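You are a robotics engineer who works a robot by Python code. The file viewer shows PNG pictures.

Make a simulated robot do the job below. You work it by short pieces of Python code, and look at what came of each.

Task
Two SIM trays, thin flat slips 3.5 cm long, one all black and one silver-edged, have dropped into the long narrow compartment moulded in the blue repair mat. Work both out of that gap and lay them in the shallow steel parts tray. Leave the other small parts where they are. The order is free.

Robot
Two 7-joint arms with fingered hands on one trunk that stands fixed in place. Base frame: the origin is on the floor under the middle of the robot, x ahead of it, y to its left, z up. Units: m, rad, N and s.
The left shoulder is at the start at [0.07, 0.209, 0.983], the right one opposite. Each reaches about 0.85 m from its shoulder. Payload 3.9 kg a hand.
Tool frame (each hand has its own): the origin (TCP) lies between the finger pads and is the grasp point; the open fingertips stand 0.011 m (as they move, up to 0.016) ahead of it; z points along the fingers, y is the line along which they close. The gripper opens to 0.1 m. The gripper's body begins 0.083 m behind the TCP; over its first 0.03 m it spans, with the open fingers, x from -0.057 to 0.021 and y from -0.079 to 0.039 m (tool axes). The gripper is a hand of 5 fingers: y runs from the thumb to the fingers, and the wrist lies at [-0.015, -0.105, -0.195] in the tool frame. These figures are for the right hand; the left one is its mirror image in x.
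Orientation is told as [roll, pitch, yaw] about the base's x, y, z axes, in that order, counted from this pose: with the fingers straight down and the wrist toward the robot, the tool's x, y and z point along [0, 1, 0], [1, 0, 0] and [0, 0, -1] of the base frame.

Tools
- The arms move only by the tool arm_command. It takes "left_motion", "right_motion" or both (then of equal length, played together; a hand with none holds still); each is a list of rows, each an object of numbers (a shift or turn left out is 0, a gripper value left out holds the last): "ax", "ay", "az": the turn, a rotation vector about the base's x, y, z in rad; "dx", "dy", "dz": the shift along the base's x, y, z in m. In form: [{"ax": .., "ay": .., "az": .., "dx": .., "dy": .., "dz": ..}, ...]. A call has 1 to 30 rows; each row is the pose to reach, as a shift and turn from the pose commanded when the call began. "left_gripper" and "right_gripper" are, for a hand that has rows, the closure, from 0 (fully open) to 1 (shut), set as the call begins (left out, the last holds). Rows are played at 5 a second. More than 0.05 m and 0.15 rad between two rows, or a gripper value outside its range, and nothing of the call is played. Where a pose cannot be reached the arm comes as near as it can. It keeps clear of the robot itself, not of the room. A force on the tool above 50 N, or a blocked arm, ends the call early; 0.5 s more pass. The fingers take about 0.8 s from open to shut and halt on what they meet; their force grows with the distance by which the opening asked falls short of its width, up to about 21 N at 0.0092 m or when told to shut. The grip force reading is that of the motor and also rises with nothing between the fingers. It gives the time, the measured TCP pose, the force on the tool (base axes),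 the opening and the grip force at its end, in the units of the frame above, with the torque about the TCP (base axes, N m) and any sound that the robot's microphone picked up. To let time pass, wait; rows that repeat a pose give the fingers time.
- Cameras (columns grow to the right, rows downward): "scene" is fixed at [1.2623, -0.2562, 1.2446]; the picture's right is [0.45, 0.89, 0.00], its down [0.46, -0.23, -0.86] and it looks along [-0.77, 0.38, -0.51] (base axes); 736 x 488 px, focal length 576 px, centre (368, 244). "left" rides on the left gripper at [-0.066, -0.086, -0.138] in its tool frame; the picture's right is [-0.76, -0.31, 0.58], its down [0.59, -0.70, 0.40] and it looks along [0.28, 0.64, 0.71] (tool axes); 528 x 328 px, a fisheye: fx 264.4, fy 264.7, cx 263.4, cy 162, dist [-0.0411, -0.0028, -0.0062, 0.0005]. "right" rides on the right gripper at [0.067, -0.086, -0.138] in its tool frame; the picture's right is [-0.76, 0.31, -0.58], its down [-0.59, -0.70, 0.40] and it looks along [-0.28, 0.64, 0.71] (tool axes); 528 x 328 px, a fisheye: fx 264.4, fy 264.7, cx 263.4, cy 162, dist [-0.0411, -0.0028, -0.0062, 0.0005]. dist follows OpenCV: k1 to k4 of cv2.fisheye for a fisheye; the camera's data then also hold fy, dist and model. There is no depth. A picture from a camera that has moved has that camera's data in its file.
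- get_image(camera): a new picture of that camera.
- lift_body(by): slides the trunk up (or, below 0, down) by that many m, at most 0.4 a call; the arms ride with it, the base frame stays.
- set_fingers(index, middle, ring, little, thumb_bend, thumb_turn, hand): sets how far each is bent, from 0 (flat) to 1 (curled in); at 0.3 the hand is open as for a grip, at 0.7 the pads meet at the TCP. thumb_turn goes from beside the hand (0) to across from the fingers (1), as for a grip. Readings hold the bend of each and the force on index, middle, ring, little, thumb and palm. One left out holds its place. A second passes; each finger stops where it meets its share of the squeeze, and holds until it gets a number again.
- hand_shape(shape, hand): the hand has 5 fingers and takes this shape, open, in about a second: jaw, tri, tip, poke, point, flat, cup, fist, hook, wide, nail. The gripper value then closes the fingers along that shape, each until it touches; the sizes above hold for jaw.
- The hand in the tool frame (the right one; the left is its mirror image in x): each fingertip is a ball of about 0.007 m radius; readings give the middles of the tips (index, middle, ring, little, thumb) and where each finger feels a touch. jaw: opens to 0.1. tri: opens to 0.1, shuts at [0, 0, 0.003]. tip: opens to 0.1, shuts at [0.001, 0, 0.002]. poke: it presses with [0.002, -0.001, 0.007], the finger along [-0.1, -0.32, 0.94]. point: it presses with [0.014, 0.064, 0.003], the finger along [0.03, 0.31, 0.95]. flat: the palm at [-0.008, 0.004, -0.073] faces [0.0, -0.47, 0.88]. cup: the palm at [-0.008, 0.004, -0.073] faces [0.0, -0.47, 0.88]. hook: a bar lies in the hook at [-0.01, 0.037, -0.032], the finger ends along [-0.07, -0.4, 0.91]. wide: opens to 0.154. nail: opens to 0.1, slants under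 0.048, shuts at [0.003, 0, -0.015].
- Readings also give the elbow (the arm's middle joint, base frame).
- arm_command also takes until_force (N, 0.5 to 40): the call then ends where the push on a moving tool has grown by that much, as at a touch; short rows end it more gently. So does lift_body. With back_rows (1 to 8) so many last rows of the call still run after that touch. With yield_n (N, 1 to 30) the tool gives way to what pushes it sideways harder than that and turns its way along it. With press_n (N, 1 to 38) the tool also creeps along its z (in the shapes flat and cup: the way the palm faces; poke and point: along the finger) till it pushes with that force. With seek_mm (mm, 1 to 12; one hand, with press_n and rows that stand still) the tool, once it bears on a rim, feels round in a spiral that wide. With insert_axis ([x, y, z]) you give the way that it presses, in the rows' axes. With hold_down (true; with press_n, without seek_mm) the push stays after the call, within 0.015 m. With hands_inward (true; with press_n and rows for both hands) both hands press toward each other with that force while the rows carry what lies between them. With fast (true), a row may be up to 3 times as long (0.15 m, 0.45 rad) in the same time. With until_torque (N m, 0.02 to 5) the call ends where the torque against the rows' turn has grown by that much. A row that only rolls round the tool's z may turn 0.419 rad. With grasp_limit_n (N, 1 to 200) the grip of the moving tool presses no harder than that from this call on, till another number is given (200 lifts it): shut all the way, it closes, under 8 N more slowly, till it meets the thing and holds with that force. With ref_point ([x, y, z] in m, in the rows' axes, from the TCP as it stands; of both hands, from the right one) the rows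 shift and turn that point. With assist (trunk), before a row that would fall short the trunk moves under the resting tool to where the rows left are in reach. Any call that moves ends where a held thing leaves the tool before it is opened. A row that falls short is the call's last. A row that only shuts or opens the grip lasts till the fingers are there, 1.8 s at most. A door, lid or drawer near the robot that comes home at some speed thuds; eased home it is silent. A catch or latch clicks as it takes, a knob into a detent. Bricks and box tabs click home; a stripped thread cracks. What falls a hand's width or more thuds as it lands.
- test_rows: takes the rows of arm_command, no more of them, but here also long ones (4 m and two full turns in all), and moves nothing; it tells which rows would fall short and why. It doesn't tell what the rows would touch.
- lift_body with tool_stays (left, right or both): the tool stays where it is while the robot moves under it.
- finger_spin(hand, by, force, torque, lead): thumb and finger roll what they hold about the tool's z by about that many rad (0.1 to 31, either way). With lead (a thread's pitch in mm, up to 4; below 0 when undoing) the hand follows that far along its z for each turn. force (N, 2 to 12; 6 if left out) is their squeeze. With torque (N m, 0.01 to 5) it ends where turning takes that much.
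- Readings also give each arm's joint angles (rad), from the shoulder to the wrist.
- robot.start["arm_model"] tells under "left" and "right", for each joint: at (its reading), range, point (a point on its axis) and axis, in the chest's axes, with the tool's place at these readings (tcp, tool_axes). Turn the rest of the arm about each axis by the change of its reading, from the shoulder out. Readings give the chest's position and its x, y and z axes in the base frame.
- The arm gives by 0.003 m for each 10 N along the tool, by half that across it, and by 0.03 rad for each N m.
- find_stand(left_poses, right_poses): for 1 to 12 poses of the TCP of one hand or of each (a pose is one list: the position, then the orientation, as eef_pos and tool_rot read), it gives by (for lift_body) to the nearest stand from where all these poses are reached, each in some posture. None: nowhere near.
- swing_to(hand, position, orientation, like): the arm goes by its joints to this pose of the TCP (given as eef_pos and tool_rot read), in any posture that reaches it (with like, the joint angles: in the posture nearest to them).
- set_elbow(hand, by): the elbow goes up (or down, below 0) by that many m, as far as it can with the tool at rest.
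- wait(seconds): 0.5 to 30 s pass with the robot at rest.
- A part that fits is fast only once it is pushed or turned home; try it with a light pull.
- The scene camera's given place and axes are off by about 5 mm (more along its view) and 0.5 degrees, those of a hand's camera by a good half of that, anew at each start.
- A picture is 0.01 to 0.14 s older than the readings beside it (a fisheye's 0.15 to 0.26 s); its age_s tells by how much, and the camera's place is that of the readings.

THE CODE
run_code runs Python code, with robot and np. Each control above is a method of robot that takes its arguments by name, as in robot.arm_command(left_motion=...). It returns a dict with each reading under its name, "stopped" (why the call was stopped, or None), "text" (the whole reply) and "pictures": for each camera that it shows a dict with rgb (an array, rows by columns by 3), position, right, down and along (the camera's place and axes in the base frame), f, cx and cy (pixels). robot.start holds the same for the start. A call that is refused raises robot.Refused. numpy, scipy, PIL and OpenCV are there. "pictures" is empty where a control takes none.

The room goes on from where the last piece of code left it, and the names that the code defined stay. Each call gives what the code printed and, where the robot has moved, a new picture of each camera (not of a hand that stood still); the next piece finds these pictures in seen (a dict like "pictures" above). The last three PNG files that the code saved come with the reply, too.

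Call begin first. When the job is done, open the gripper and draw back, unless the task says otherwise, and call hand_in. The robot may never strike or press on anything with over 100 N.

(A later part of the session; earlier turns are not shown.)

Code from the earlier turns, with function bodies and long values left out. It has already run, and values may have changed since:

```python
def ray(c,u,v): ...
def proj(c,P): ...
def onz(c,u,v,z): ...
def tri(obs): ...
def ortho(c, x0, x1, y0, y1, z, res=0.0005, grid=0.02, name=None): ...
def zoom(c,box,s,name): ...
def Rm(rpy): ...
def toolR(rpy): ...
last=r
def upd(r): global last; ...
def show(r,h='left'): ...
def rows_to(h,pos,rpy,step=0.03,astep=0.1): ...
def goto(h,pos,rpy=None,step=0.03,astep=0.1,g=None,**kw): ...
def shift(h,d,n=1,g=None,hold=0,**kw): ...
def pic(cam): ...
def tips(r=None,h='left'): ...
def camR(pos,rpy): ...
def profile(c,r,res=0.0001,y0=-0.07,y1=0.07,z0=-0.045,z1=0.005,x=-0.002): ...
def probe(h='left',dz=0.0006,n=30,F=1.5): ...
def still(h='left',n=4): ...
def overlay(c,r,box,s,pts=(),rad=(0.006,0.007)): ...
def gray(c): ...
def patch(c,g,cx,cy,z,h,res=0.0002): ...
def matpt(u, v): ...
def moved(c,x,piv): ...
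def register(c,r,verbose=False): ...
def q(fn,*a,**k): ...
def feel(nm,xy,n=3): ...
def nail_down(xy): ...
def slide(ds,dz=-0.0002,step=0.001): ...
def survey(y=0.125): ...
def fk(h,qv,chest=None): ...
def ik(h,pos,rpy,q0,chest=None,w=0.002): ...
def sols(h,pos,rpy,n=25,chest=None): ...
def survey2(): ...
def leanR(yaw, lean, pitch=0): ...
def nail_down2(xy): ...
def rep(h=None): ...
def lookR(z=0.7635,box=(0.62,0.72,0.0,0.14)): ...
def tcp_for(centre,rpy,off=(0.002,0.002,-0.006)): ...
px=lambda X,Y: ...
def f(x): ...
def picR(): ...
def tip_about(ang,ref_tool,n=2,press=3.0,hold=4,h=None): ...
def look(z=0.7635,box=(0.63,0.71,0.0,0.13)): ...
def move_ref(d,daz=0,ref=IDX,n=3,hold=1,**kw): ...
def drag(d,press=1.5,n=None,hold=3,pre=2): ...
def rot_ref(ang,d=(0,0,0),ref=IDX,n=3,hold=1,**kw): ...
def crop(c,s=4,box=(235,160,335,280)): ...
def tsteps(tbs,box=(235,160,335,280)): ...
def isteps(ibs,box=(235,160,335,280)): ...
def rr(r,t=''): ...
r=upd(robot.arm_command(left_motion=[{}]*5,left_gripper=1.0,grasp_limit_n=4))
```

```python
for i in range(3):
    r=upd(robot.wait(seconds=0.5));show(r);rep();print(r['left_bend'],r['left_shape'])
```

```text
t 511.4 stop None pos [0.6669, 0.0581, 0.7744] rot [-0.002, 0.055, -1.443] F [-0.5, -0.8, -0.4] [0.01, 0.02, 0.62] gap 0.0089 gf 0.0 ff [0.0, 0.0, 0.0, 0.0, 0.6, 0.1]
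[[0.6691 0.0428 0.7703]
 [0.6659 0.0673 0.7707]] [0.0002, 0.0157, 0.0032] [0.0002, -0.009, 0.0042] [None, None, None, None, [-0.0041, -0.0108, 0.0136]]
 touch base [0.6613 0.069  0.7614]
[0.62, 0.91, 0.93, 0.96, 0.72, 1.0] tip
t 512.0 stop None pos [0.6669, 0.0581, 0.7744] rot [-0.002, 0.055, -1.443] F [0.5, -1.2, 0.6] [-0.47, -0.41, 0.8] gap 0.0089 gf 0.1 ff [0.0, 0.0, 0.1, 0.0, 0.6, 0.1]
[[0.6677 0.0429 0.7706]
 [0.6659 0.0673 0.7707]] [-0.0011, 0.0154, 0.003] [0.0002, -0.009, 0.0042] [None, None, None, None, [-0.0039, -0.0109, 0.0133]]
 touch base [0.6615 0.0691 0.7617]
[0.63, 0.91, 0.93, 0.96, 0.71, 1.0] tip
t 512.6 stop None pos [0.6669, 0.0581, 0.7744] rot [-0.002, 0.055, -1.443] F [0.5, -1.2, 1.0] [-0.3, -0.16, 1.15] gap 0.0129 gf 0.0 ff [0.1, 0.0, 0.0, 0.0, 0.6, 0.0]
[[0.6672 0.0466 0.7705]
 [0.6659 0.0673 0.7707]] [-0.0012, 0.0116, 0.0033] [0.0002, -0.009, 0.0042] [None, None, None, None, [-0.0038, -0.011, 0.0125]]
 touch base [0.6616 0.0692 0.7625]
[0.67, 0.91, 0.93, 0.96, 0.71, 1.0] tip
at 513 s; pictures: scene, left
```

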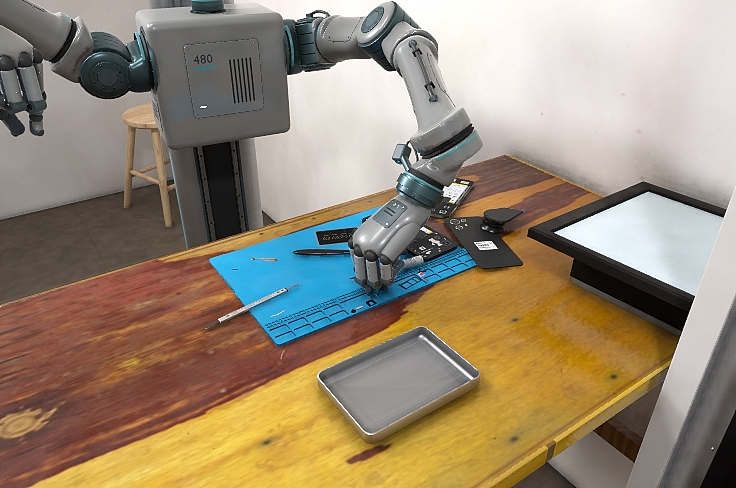

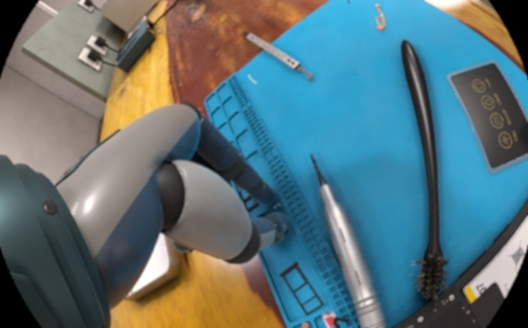

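```python
r=upd(robot.arm_command(left_motion=[dict(dz=0.0005),dict(dz=0.001)]+[dict(dz=0.001)]*6,left_gripper=1.0,grasp_limit_n=8));show(r);rep();print(r['left_bend'],r['left_shape'])
for i in range(2):
    r=upd(robot.wait(seconds=0.5));show(r);rep();print(r['left_bend'],r['left_shape'])
c=look()
```

```text
t 516.9 stop None pos [0.6669, 0.0581, 0.7745] rot [-0.002, 0.055, -1.443] F [1.2, -0.7, 1.0] [-0.1, -0.16, 0.17] gap 0.0088 gf 0.0 ff [0.1, 0.0, 0.0, 0.0, 0.3, 0.0]
[[0.669  0.0422 0.7707]
 [0.6659 0.0673 0.7708]] [0.0001, 0.0162, 0.0029] [0.0002, -0.009, 0.0042] None
[0.62, 0.91, 0.93, 0.96, 0.71, 1.0] tip
t 517.5 stop None pos [0.6669, 0.058, 0.7745] rot [-0.002, 0.055, -1.443] F [-0.3, -0.5, 0.1] [0.05, -0.33, 0.15] gap 0.0086 gf 0.1 ff [0.0, 0.0, 0.0, 0.1, 0.3, 0.0]
[[0.6678 0.0434 0.7708]
 [0.6659 0.0672 0.7708]] [-0.001, 0.0148, 0.0029] [0.0002, -0.009, 0.0042] None
[0.62, 0.91, 0.93, 0.96, 0.71, 1.0] tip
t 518.0 stop None pos [0.6669, 0.058, 0.7745] rot [-0.002, 0.055, -1.443] F [0.9, 0.0, 0.3] [0.18, 0.2, 0.46] gap 0.012 gf 0.1 ff [0.0, 0.1, 0.1, 0.0, 0.3, 0.0]
[[0.6678 0.0442 0.7705]
 [0.6659 0.0672 0.7708]] [-0.0009, 0.014, 0.0032] [0.0002, -0.009, 0.0042] None
[0.66, 0.91, 0.93, 0.96, 0.71, 1.0] tip
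at 519 s; pictures: scene, a.png, b.png, c.png
```

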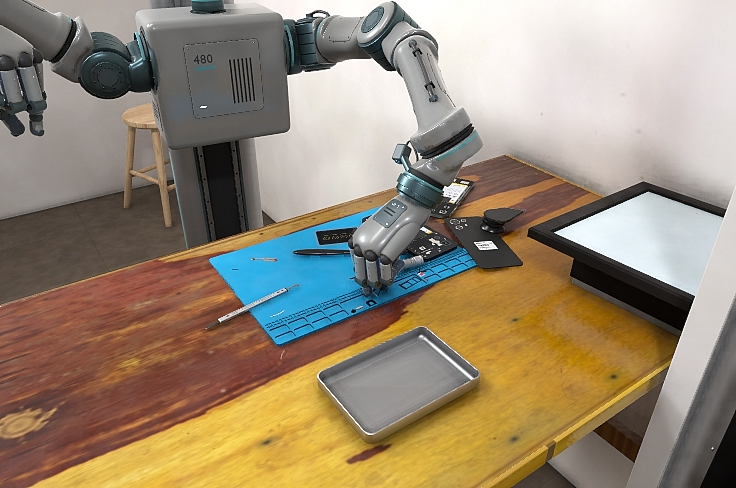

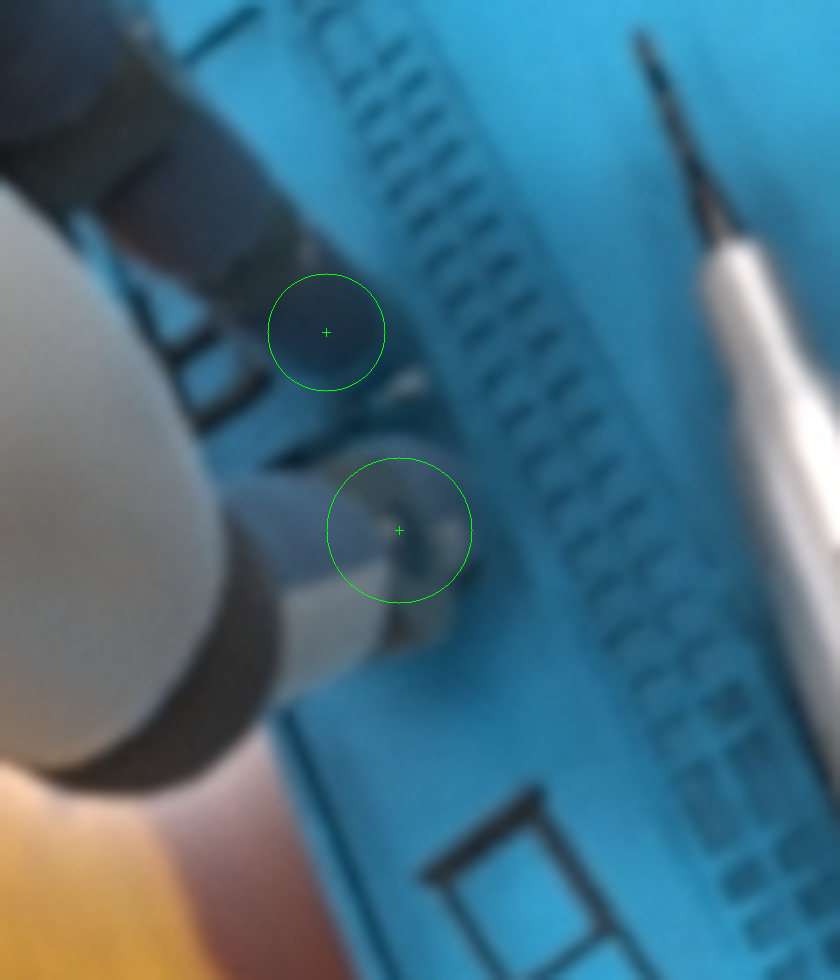

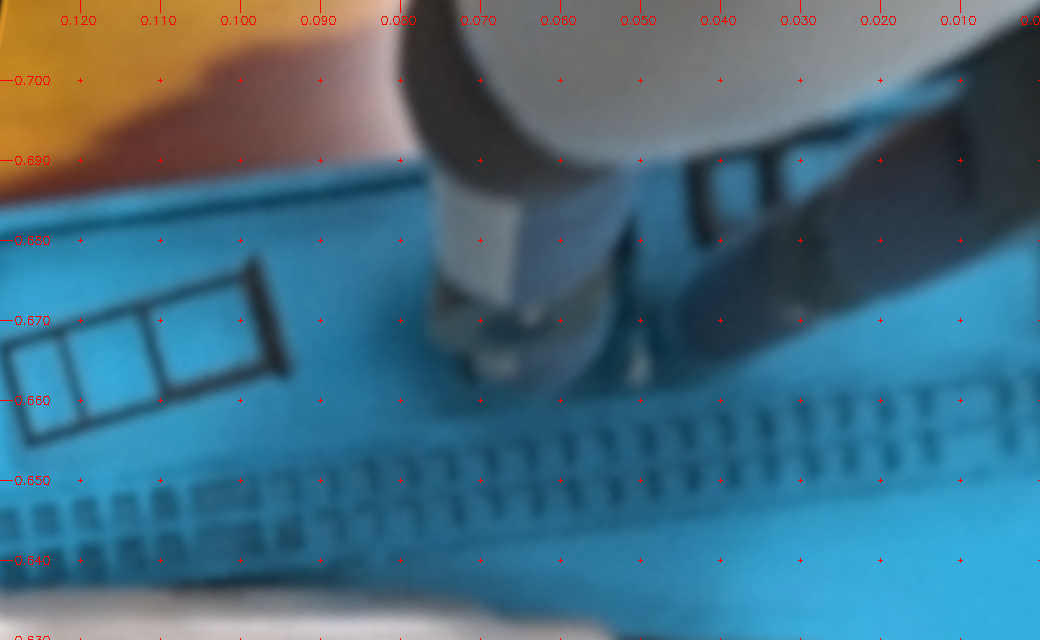

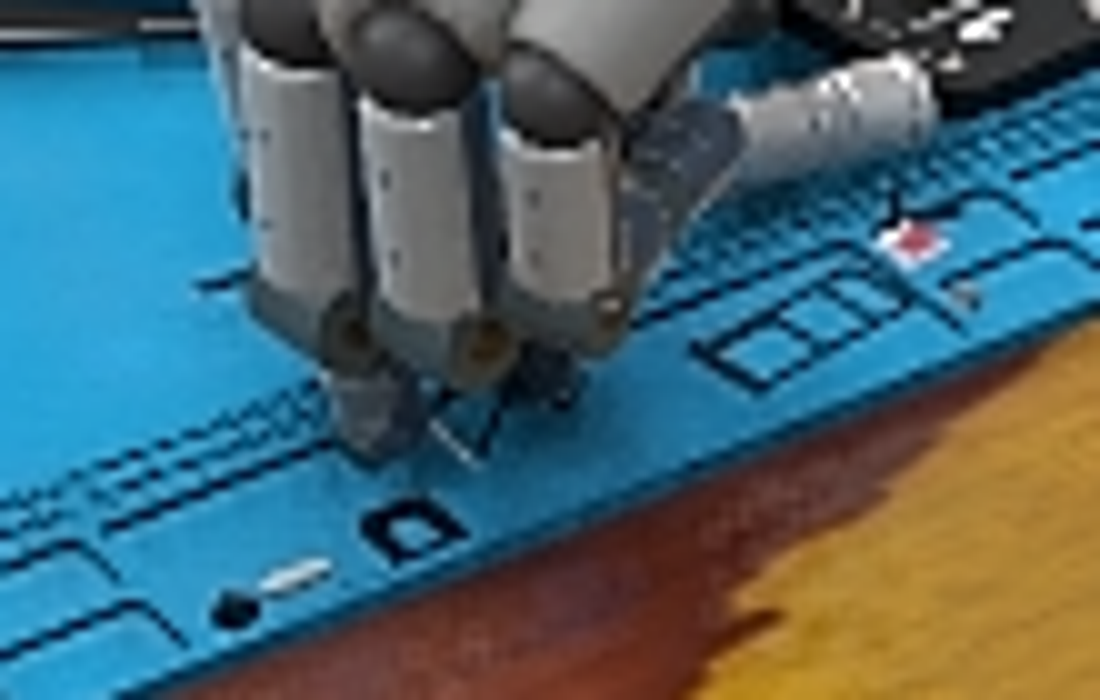

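```python
r=upd(robot.arm_command(left_motion=[dict(dz=0.0005),dict(dz=0.001)]+[dict(dz=0.0015)]*6));show(r);rep();print(r['left_bend'],r['left_shape'])
for i in range(2):
    r=upd(robot.wait(seconds=0.5));show(r);rep();print(r['left_bend'],r['left_shape'])
c=look()
```

```text
t 522.3 stop stopped in row 3 (left hand): the held thing left the tool; the commanded pose is now the measured one pos [0.6677, 0.0575, 0.7756] rot [-0.002, 0.055, -1.443] F [0.4, 0.0, 0.5] None gap 0.0115 gf 0.1 ff [0.1, 0.0, 0.1, 0.1, 0.0, 0.0]
[[0.67   0.0418 0.7718]
 [0.6653 0.0634 0.7716]] [0.0003, 0.0161, 0.0029] [-0.0016, -0.0059, 0.0043] None
[0.63, 0.92, 0.93, 0.96, 0.7, 1.0] tip
t 522.9 stop None pos [0.6677, 0.0574, 0.7756] rot [-0.002, 0.055, -1.443] F [-0.5, 0.4, 0.0] [0.06, 0.12, 0.23] gap 0.0103 gf 0.1 ff [0.0, 0.0, 0.0, 0.1, 0.0, 0.1]
[[0.6683 0.0427 0.7722]
 [0.6653 0.0633 0.7716]] [-0.0013, 0.0148, 0.0026] [-0.0016, -0.0059, 0.0043] None
[0.64, 0.92, 0.93, 0.96, 0.7, 1.0] tip
t 523.5 stop None pos [0.6677, 0.0574, 0.7756] rot [-0.002, 0.055, -1.443] F [-0.6, 0.2, 0.7] [-0.05, 0.14, 0.36] gap 0.0118 gf 0.1 ff [0.1, 0.0, 0.0, 0.0, 0.1, 0.0]
[[0.6687 0.0455 0.7713]
 [0.6653 0.0633 0.7716]] [-0.0005, 0.0121, 0.0036] [-0.0016, -0.0059, 0.0043] None
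[0.67, 0.91, 0.93, 0.96, 0.7, 1.0] tip
at 524 s; pictures: scene, a.png, b.png, c.png
```

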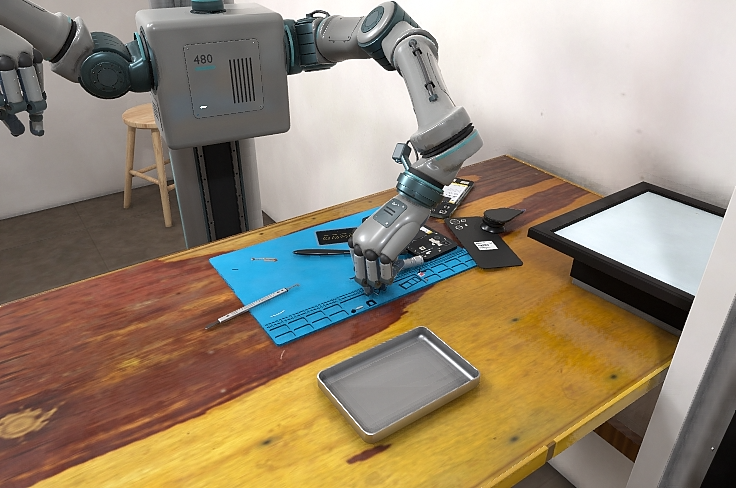

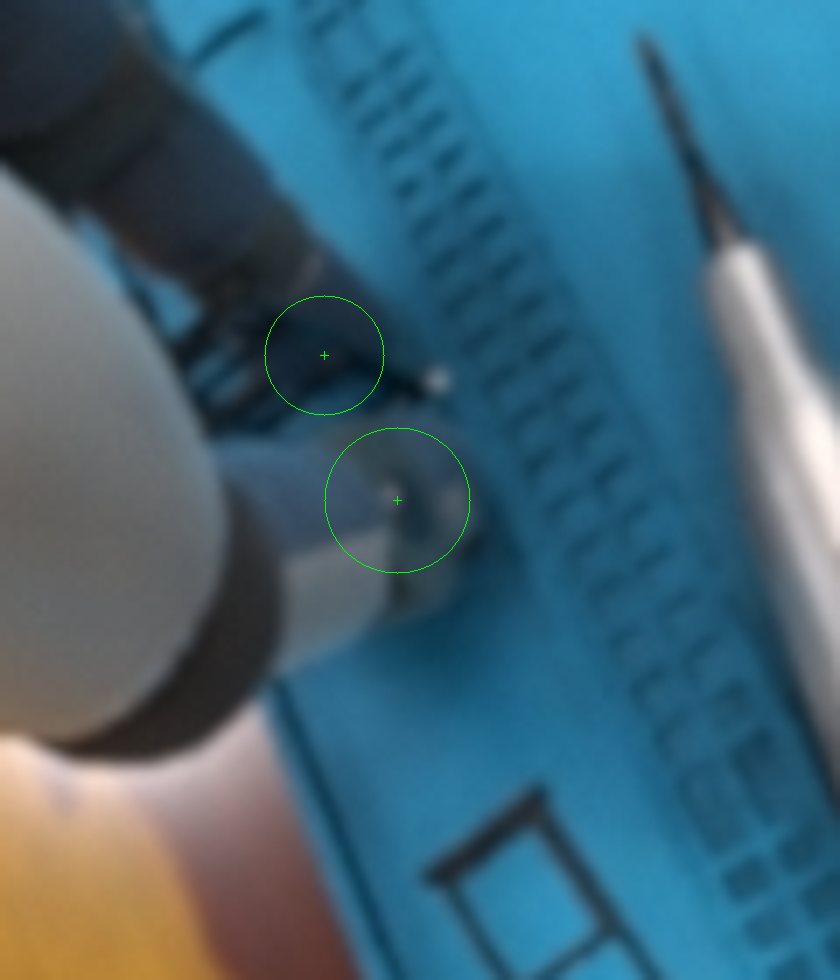

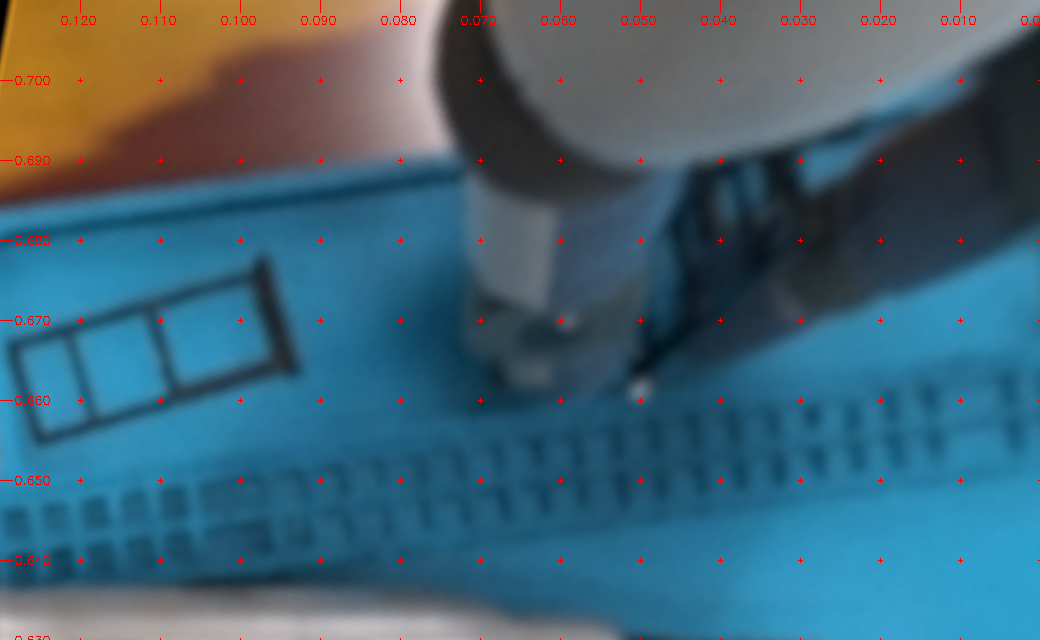

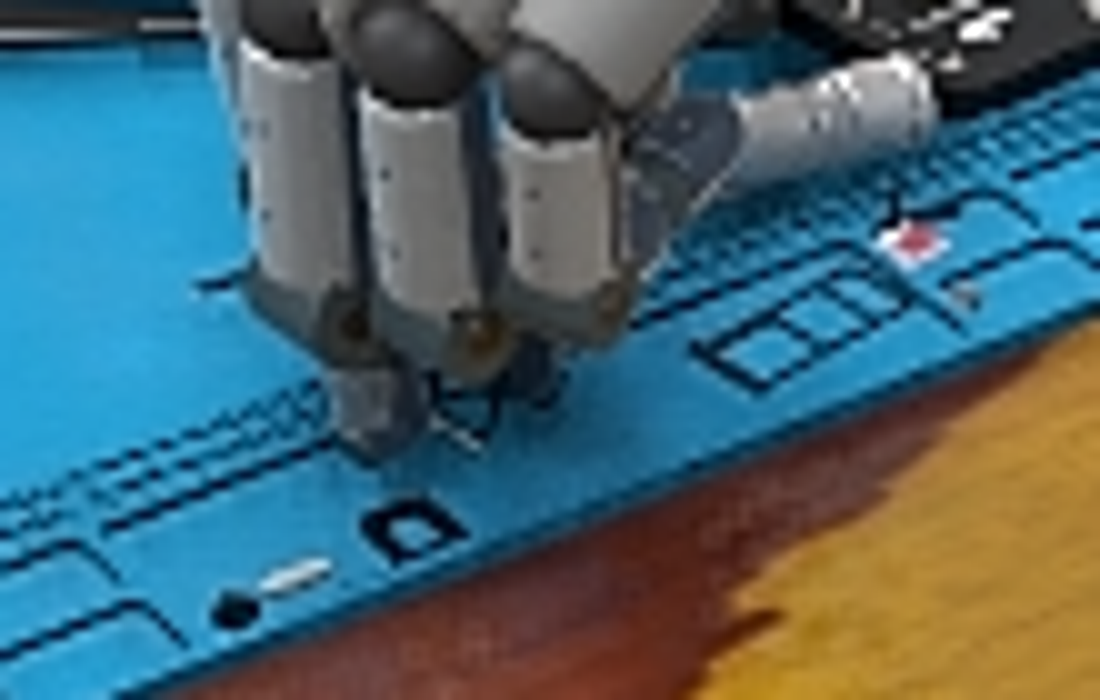

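```python
def rr(r,t=''):
    print(t,r['time'],r['stopped'],r['right_shape'],r['right_bend'],r['right_fingertips'][0],r['right_fingertips'][4],r['right_finger_gap'],r['right_grip_force'],r['right_finger forces'],'| L',r['left_fingertips'][0],r['left_fingertips'][4],r['left_finger_gap'])
r=robot.arm_command(right_motion=[{}]*5,right_gripper=1.0,grasp_limit_n=4);rr(r,'g1 lim4')
for i in range(3):
    r=robot.wait(seconds=0.5);rr(r)
r=robot.arm_command(right_motion=[{}]*3,right_gripper=0.9,grasp_limit_n=10);rr(r,'g.9 lim10')
r=robot.arm_command(right_motion=[{}]*5,right_gripper=1.0,grasp_limit_n=10);rr(r,'g1 lim10')
for i in range(3):
    r=robot.wait(seconds=0.5);rr(r)
upd(r);c=look()
```

```text
g1 lim4 528.1 None tip [0.72, 0.94, 0.99, 1.0, 0.7, 1.0] [0.0018, 0.0046, 0.0008] [0.0021, -0.0071, 0.0032] 0.0011 4.0 [0.1, 0.1, 0.0, 0.0, 0.1, 0.1] | L [-0.0013, 0.0123, 0.0026] [-0.0022, -0.0074, 0.0043] 0.0108
 528.6 None tip [0.72, 0.97, 0.99, 1.0, 0.7, 1.0] [0.0018, 0.0046, 0.0008] [0.0021, -0.0071, 0.0032] 0.0008 4.1 [0.0, 0.1, 0.0, 0.0, 0.1, 0.1] | L [-0.0014, 0.0109, 0.0017] [-0.0022, -0.0074, 0.0043] 0.0115
 529.2 None tip [0.72, 0.98, 0.99, 1.0, 0.7, 1.0] [0.0018, 0.0046, 0.0008] [0.0021, -0.0071, 0.0032] 0.0008 3.8 [0.1, 0.0, 0.0, 0.0, 0.1, 0.1] | L [-0.0008, 0.0164, 0.0031] [-0.0022, -0.0074, 0.0043] 0.011
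 529.8 None tip [0.72, 0.98, 0.99, 1.0, 0.7, 1.0] [0.0018, 0.0046, 0.0008] [0.0021, -0.0071, 0.0032] 0.0008 3.9 [0.1, 0.0, 0.0, 0.1, 0.0, 0.0] | L [-0.0009, 0.0137, 0.0035] [-0.0029, -0.0063, 0.0043] 0.0049
g.9 lim10 531.3 None tip [0.66, 0.91, 0.93, 0.96, 0.67, 1.0] [0.0006, 0.0123, 0.0036] [0.0002, -0.0129, 0.0041] 0.0088 0.2 [0.0, 0.1, 0.1, 0.0, 0.0, 0.0] | L [-0.0009, 0.0137, 0.0035] [-0.0029, -0.0074, 0.0037] 0.0062
g1 lim10 533.3 None tip [0.72, 0.93, 0.99, 1.0, 0.7, 1.0] [0.0055, 0.003, 0.0016] [0.001, -0.0054, 0.0027] 0.0 9.8 [0.0, 0.0, 0.0, 0.0, 0.0, 0.1] | L [-0.0001, 0.0172, 0.0023] [-0.0015, -0.0051, 0.0045] 0.0062
 533.8 None tip [0.72, 0.95, 1.0, 1.0, 0.7, 1.0] [0.0031, 0.0047, 0.0012] [0.0002, -0.0052, 0.0033] 0.0 10.0 [0.1, 0.1, 0.0, 0.0, 0.1, 0.0] | L [-0.0012, 0.012, 0.0026] [-0.0021, -0.0065, 0.004] 0.0056
 534.4 None tip [0.72, 0.98, 1.0, 1.0, 0.7, 1.0] [0.0031, 0.0047, 0.0012] [0.0002, -0.0052, 0.0033] 0.0 9.6 [0.0, 0.0, 0.1, 0.0, 0.0, 0.0] | L [-0.0009, 0.0104, 0.0021] [-0.0023, -0.0062, 0.0041] 0.0115
 535.0 None tip [0.72, 1.0, 1.0, 1.0, 0.7, 1.0] [0.0031, 0.0047, 0.0012] [0.0002, -0.0052, 0.0033] 0.0 10.1 [0.1, 0.0, 0.0, 0.0, 0.0, 0.0] | L [-0.0009, 0.016, 0.0029] [-0.0023, -0.0062, 0.0041] 0.0099
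at 536 s; pictures: scene, right, left, a.png, b.png, c.png
```

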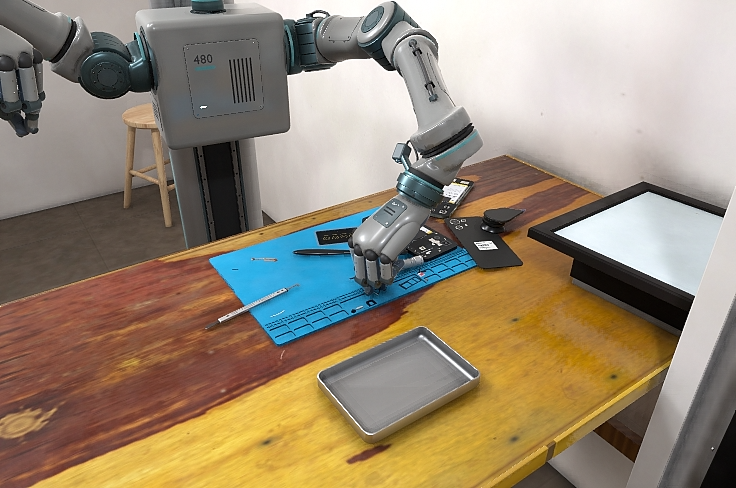

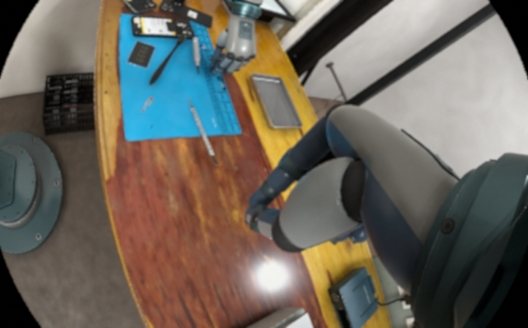

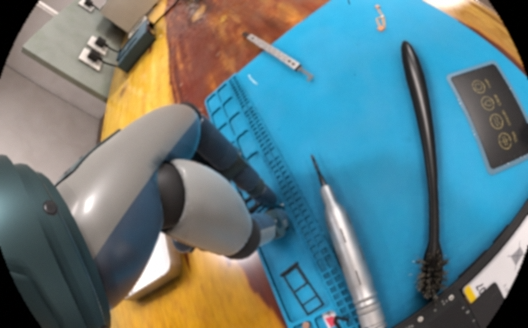

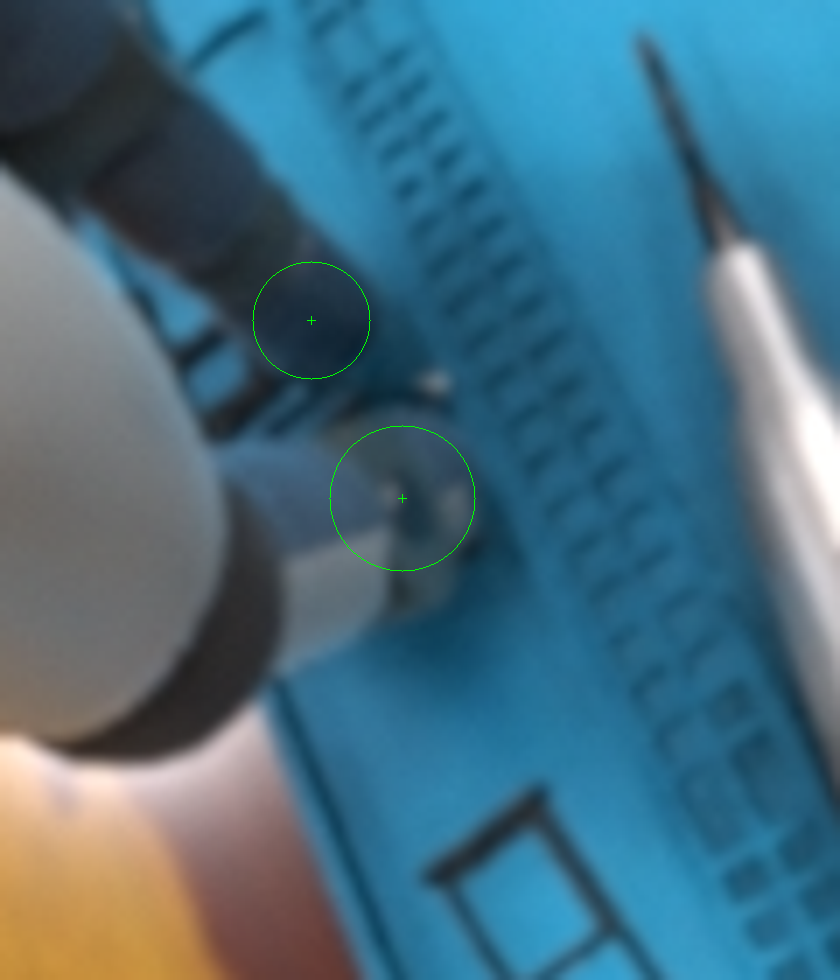

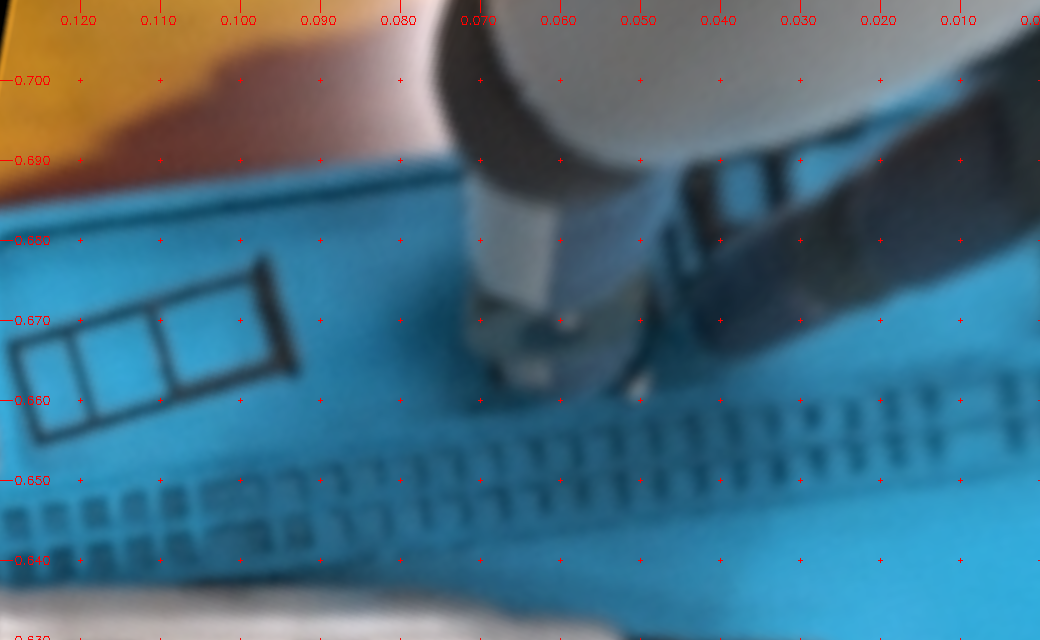

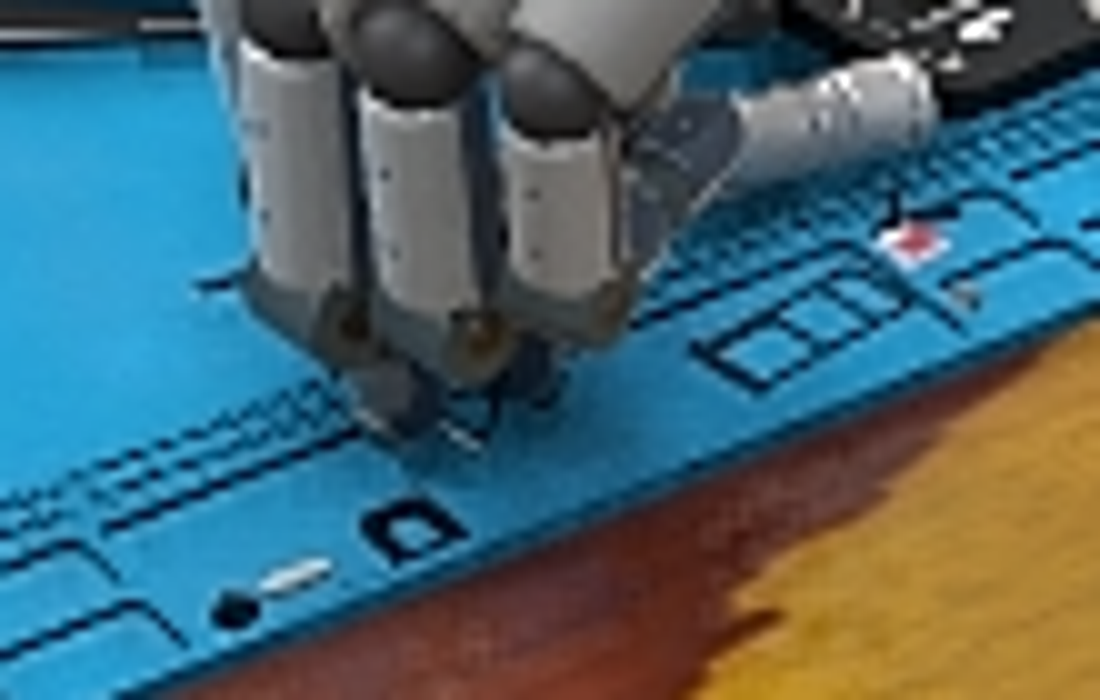

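```python
r=upd(robot.arm_command(left_motion=[{}]*3,left_gripper=0.86,grasp_limit_n=8));show(r);rep();print(r['left_bend'],r['left_shape'])
for i in range(2):
    r=upd(robot.wait(seconds=0.5));show(r);rep();print(r['left_bend'],r['left_shape'])
c=look()
```

```text
t 536.7 stop None pos [0.6677, 0.0574, 0.7756] rot [-0.002, 0.055, -1.443] F [-0.4, 0.0, -0.2] [-0.08, 0.11, 0.13] gap 0.0137 gf 0.1 ff [0.1, 0.0, 0.0, 0.0, 0.0, 0.0]
[[0.6687 0.0435 0.7714]
 [0.6654 0.0724 0.773 ]] [-0.0008, 0.0141, 0.0034] [-0.0004, -0.015, 0.0034] None
[0.64, 0.91, 0.93, 0.96, 0.65, 1.0] tip
t 537.3 stop None pos [0.6677, 0.0574, 0.7756] rot [-0.002, 0.055, -1.443] F [-0.1, -0.3, -0.4] [-0.09, 0.12, -0.23] gap 0.0138 gf 0.1 ff [0.1, 0.0, 0.0, 0.0, 0.1, 0.1]
[[0.6687 0.0435 0.7714]
 [0.6654 0.0724 0.773 ]] [-0.0008, 0.0141, 0.0034] [-0.0004, -0.015, 0.0034] None
[0.64, 0.91, 0.93, 0.96, 0.65, 1.0] tip
t 537.9 stop None pos [0.6677, 0.0574, 0.7756] rot [-0.002, 0.055, -1.443] F [-0.6, 0.6, 0.0] [0.29, -0.02, -0.15] gap 0.0138 gf 0.1 ff [0.0, 0.0, 0.1, 0.0, 0.1, 0.0]
[[0.6687 0.0435 0.7714]
 [0.6654 0.0724 0.773 ]] [-0.0008, 0.0141, 0.0034] [-0.0004, -0.015, 0.0034] None
[0.64, 0.91, 0.93, 0.96, 0.65, 1.0] tip
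at 538 s; pictures: scene, left, a.png, b.png, c.png
```

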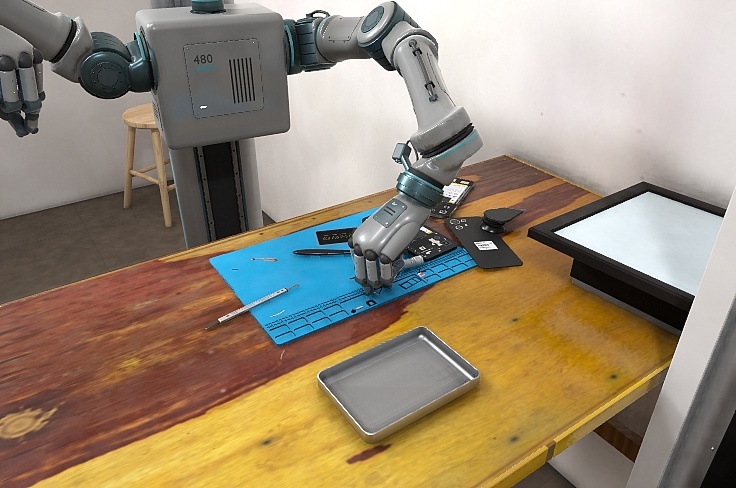

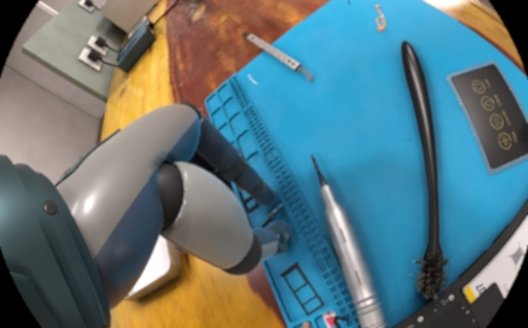

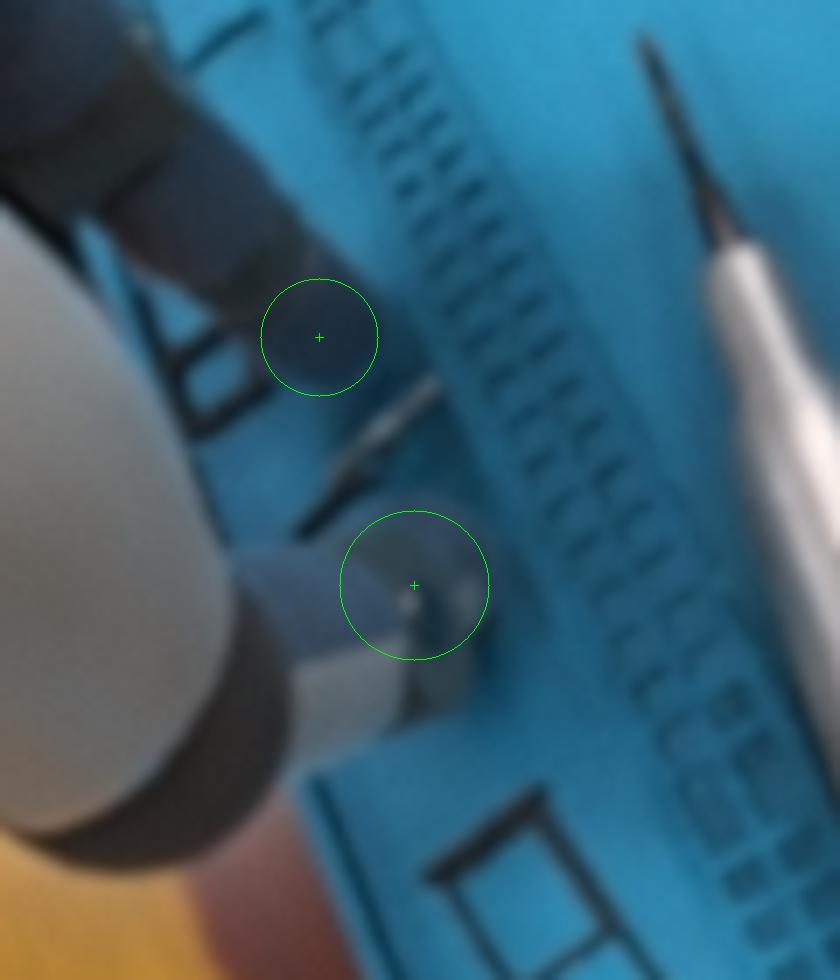

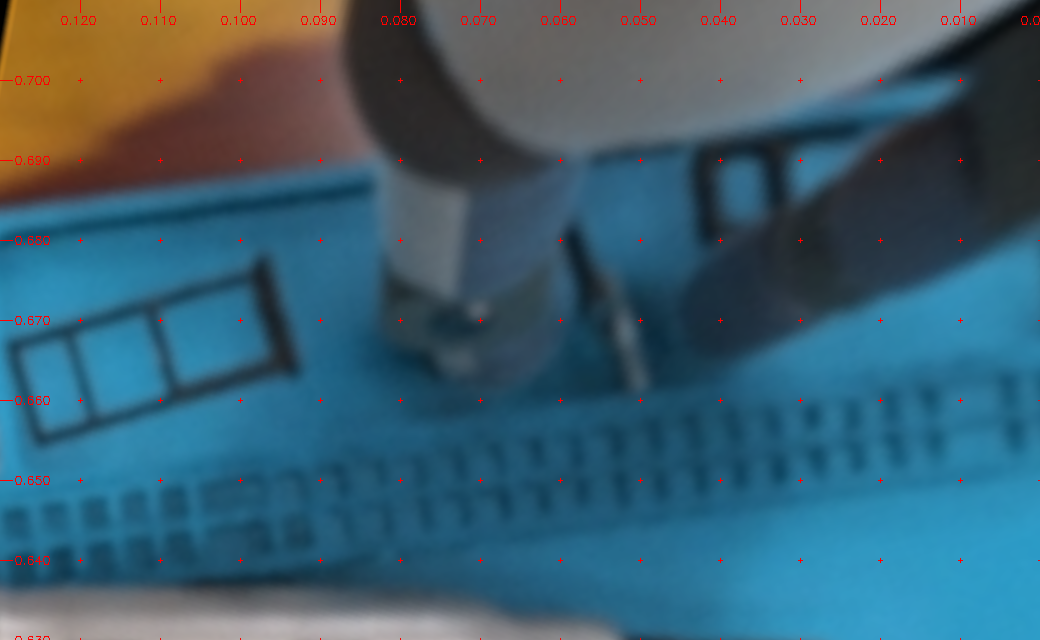

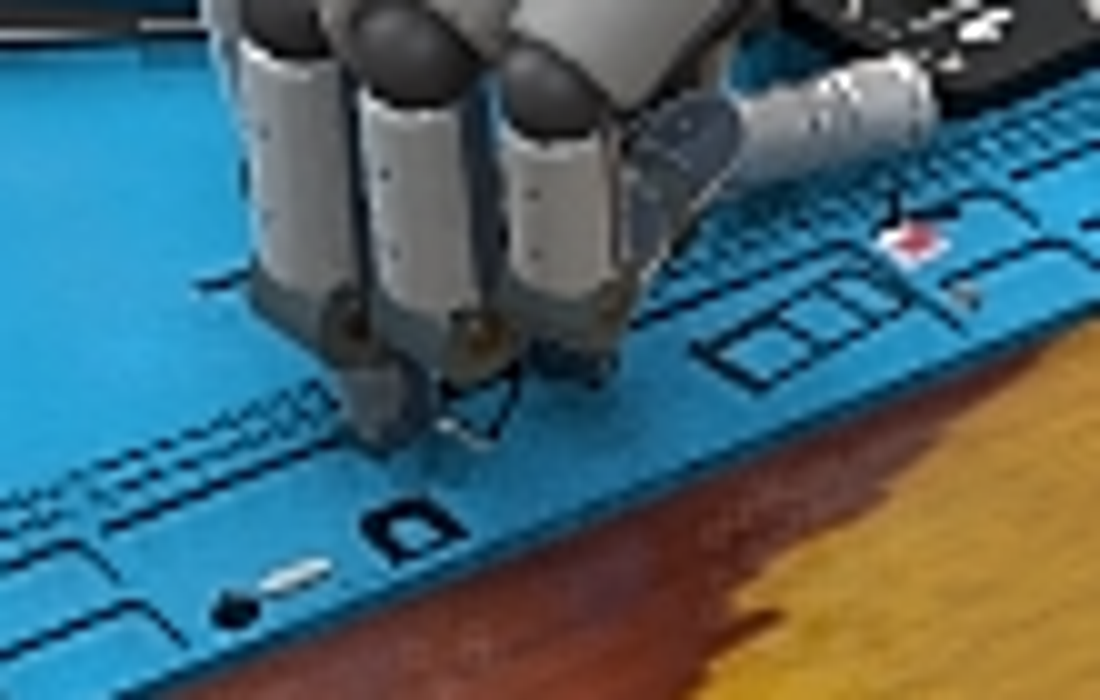

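```python
r=upd(robot.arm_command(left_motion=[{}]*6,left_gripper=1.0,grasp_limit_n=8));show(r);rep();print(r['left_bend'],r['left_shape'])
for i in range(2):
    r=upd(robot.wait(seconds=0.5));show(r);rep();print(r['left_bend'],r['left_shape'])
c=look()
```

```text
t 540.2 stop None pos [0.6677, 0.0574, 0.7756] rot [-0.002, 0.055, -1.443] F [-0.4, 0.0, 0.4] [0.12, -0.01, 0.06] gap 0.0 gf 8.1 ff [8.2, 0.1, 0.1, 0.0, 8.0, 0.0]
[[0.6645 0.0545 0.7754]
 [0.6656 0.0625 0.7733]] [-0.0035, 0.0025, 0.0001] [-0.0014, -0.0052, 0.0026] [[-0.0027, -0.0009, -0.0026], None, None, None, [-0.0025, -0.0017, -0.0015]]
 touch base [0.6649 0.0578 0.7783]
 touch base [0.665  0.0587 0.7772]
[0.72, 0.93, 1.0, 1.0, 0.7, 1.0] tip
t 540.7 stop None pos [0.6677, 0.0574, 0.7756] rot [-0.002, 0.055, -1.443] F [-0.4, -0.3, 0.2] [0.17, 0.0, 0.22] gap 0.0 gf 8.4 ff [8.7, 0.0, 0.0, 0.1, 8.3, 0.1]
[[0.6645 0.0545 0.7754]
 [0.6656 0.0625 0.7733]] [-0.0035, 0.0025, 0.0001] [-0.0014, -0.0052, 0.0026] [[-0.0022, -0.0004, -0.0023], None, None, None, [-0.0025, -0.001, -0.0012]]
 touch base [0.6655 0.0574 0.7779]
 touch base [0.6651 0.058  0.7769]
[0.72, 0.94, 1.0, 1.0, 0.7, 1.0] tip
t 541.2 stop None pos [0.6677, 0.0574, 0.7756] rot [-0.002, 0.055, -1.443] F [-0.3, 0.2, 0.3] [0.13, -0.34, 0.16] gap 0.0 gf 8.2 ff [9.3, 0.0, 0.0, 0.1, 9.2, 0.0]
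[[0.6645 0.0545 0.7754]
 [0.6666 0.0616 0.7724]] [-0.0035, 0.0025, 0.0001] [-0.0006, -0.0041, 0.0034] [[-0.0022, 0.0008, -0.0018], None, None, None, [-0.0021, -0.0014, -0.0008]]
 touch base [0.6656 0.0562 0.7774]
 touch base [0.6654 0.0585 0.7765]
[0.72, 0.96, 1.0, 1.0, 0.7, 1.0] tip
at 541 s; pictures: scene, left, a.png, b.png, c.png
```

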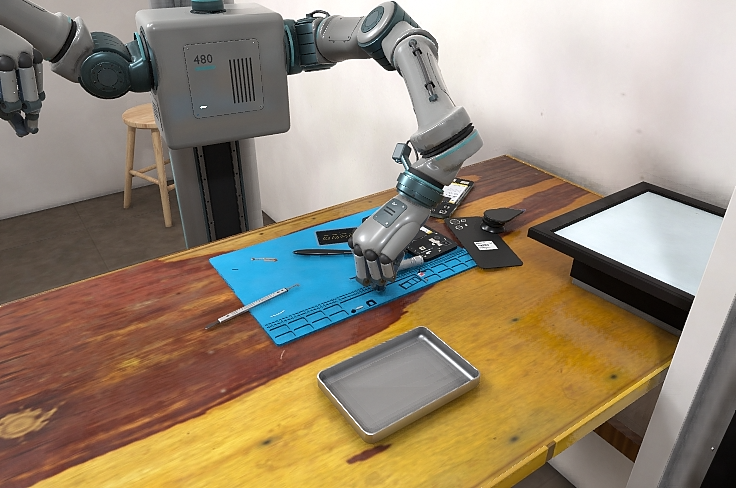

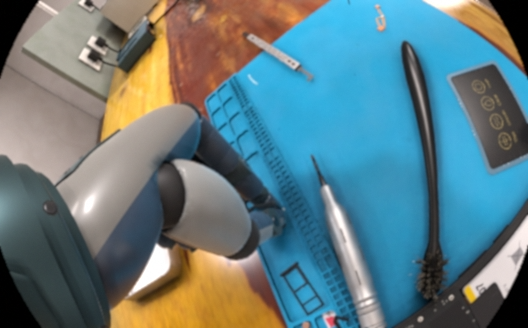

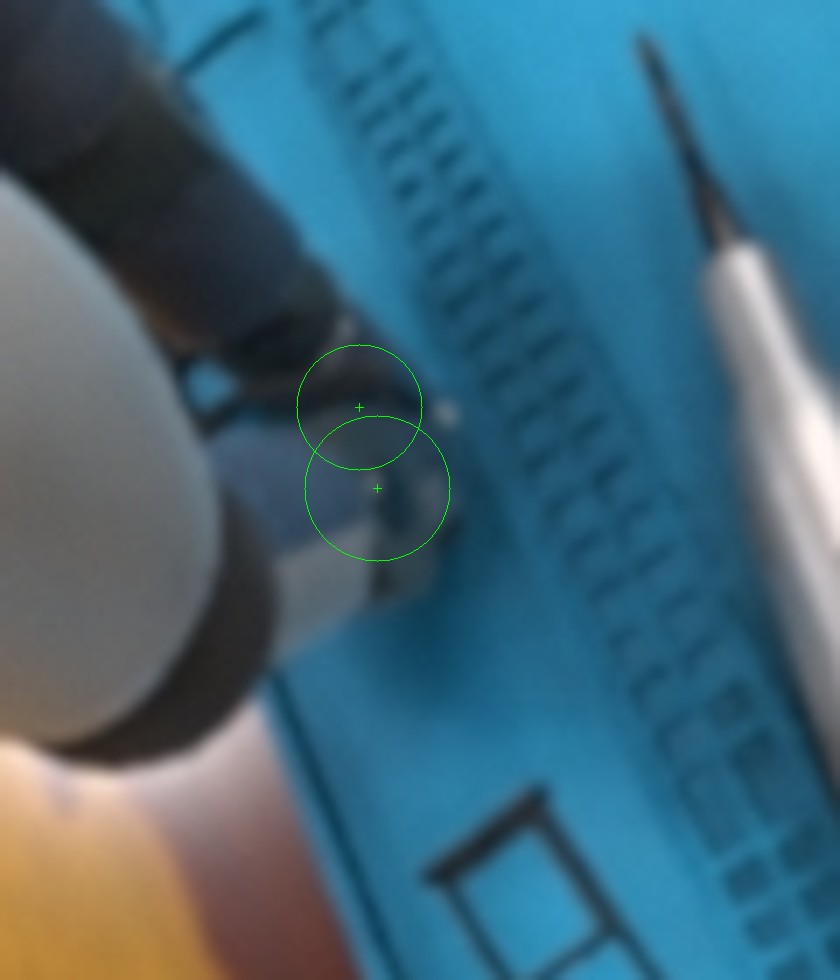

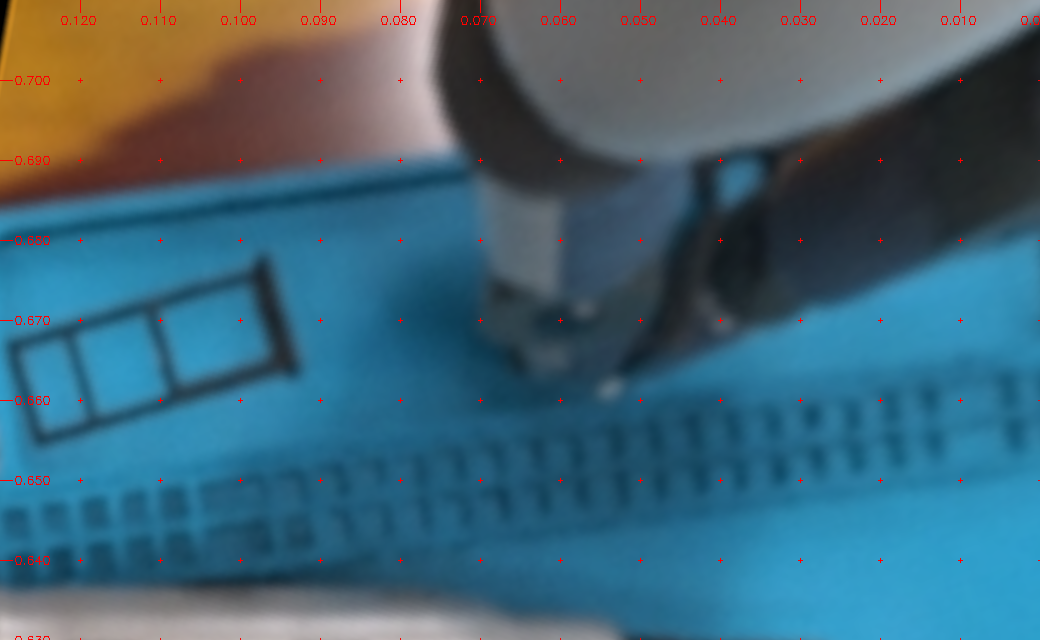

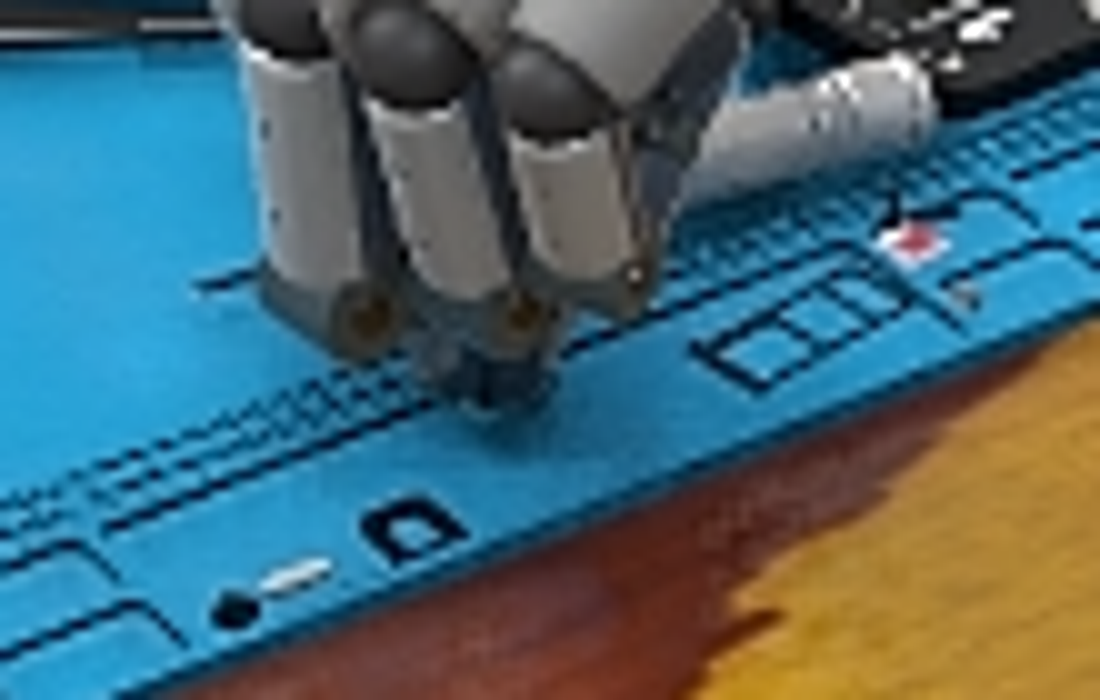

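```python
r=shift('left',[0,0,0.012],n=6,hold=1);rep()
r=shift('left',[0,0,0.035],n=7,hold=1);rep()
c=pic('left');zoom(c,(200,130,360,290),6,'a.png')
zoom(pic('scene'),(330,220,440,320),9,'c.png')
```

```text
t 542.8 stop None pos [0.667, 0.0583, 0.7874] rot [0.0, 0.055, -1.443] F [0.1, 0.7, -0.2] None gap 0.0 gf 8.2 ff [10.1, 0.0, 0.0, 0.0, 9.7, 0.0]
[[0.6638 0.0554 0.7872]
 [0.6659 0.0625 0.7842]] [-0.0035, 0.0025, 0.0001] [-0.0006, -0.0041, 0.0034] [[-0.0023, -0.0004, -0.0019], None, None, None, [-0.0018, -0.0012, -0.0004]]
 touch base [0.6647 0.0583 0.7893]
 touch base [0.6651 0.0592 0.7879]
t 544.8 stop None pos [0.6664, 0.0566, 0.8207] rot [-0.002, 0.055, -1.443] F [0.8, -0.2, -0.5] None gap 0.0 gf 7.8 ff [10.1, 0.0, 0.1, 0.1, 9.7, 0.0]
[[0.6632 0.0537 0.8205]
 [0.6653 0.0608 0.8175]] [-0.0035, 0.0025, 0.0001] [-0.0006, -0.0041, 0.0034] [[-0.0026, 0.0005, -0.0017], None, None, None, [-0.0024, -0.0013, 0.0]]
 touch base [0.6639 0.0557 0.8224]
 touch base [0.6639 0.0576 0.8208]
at 545 s; pictures: scene, left, a.png, c.png
```

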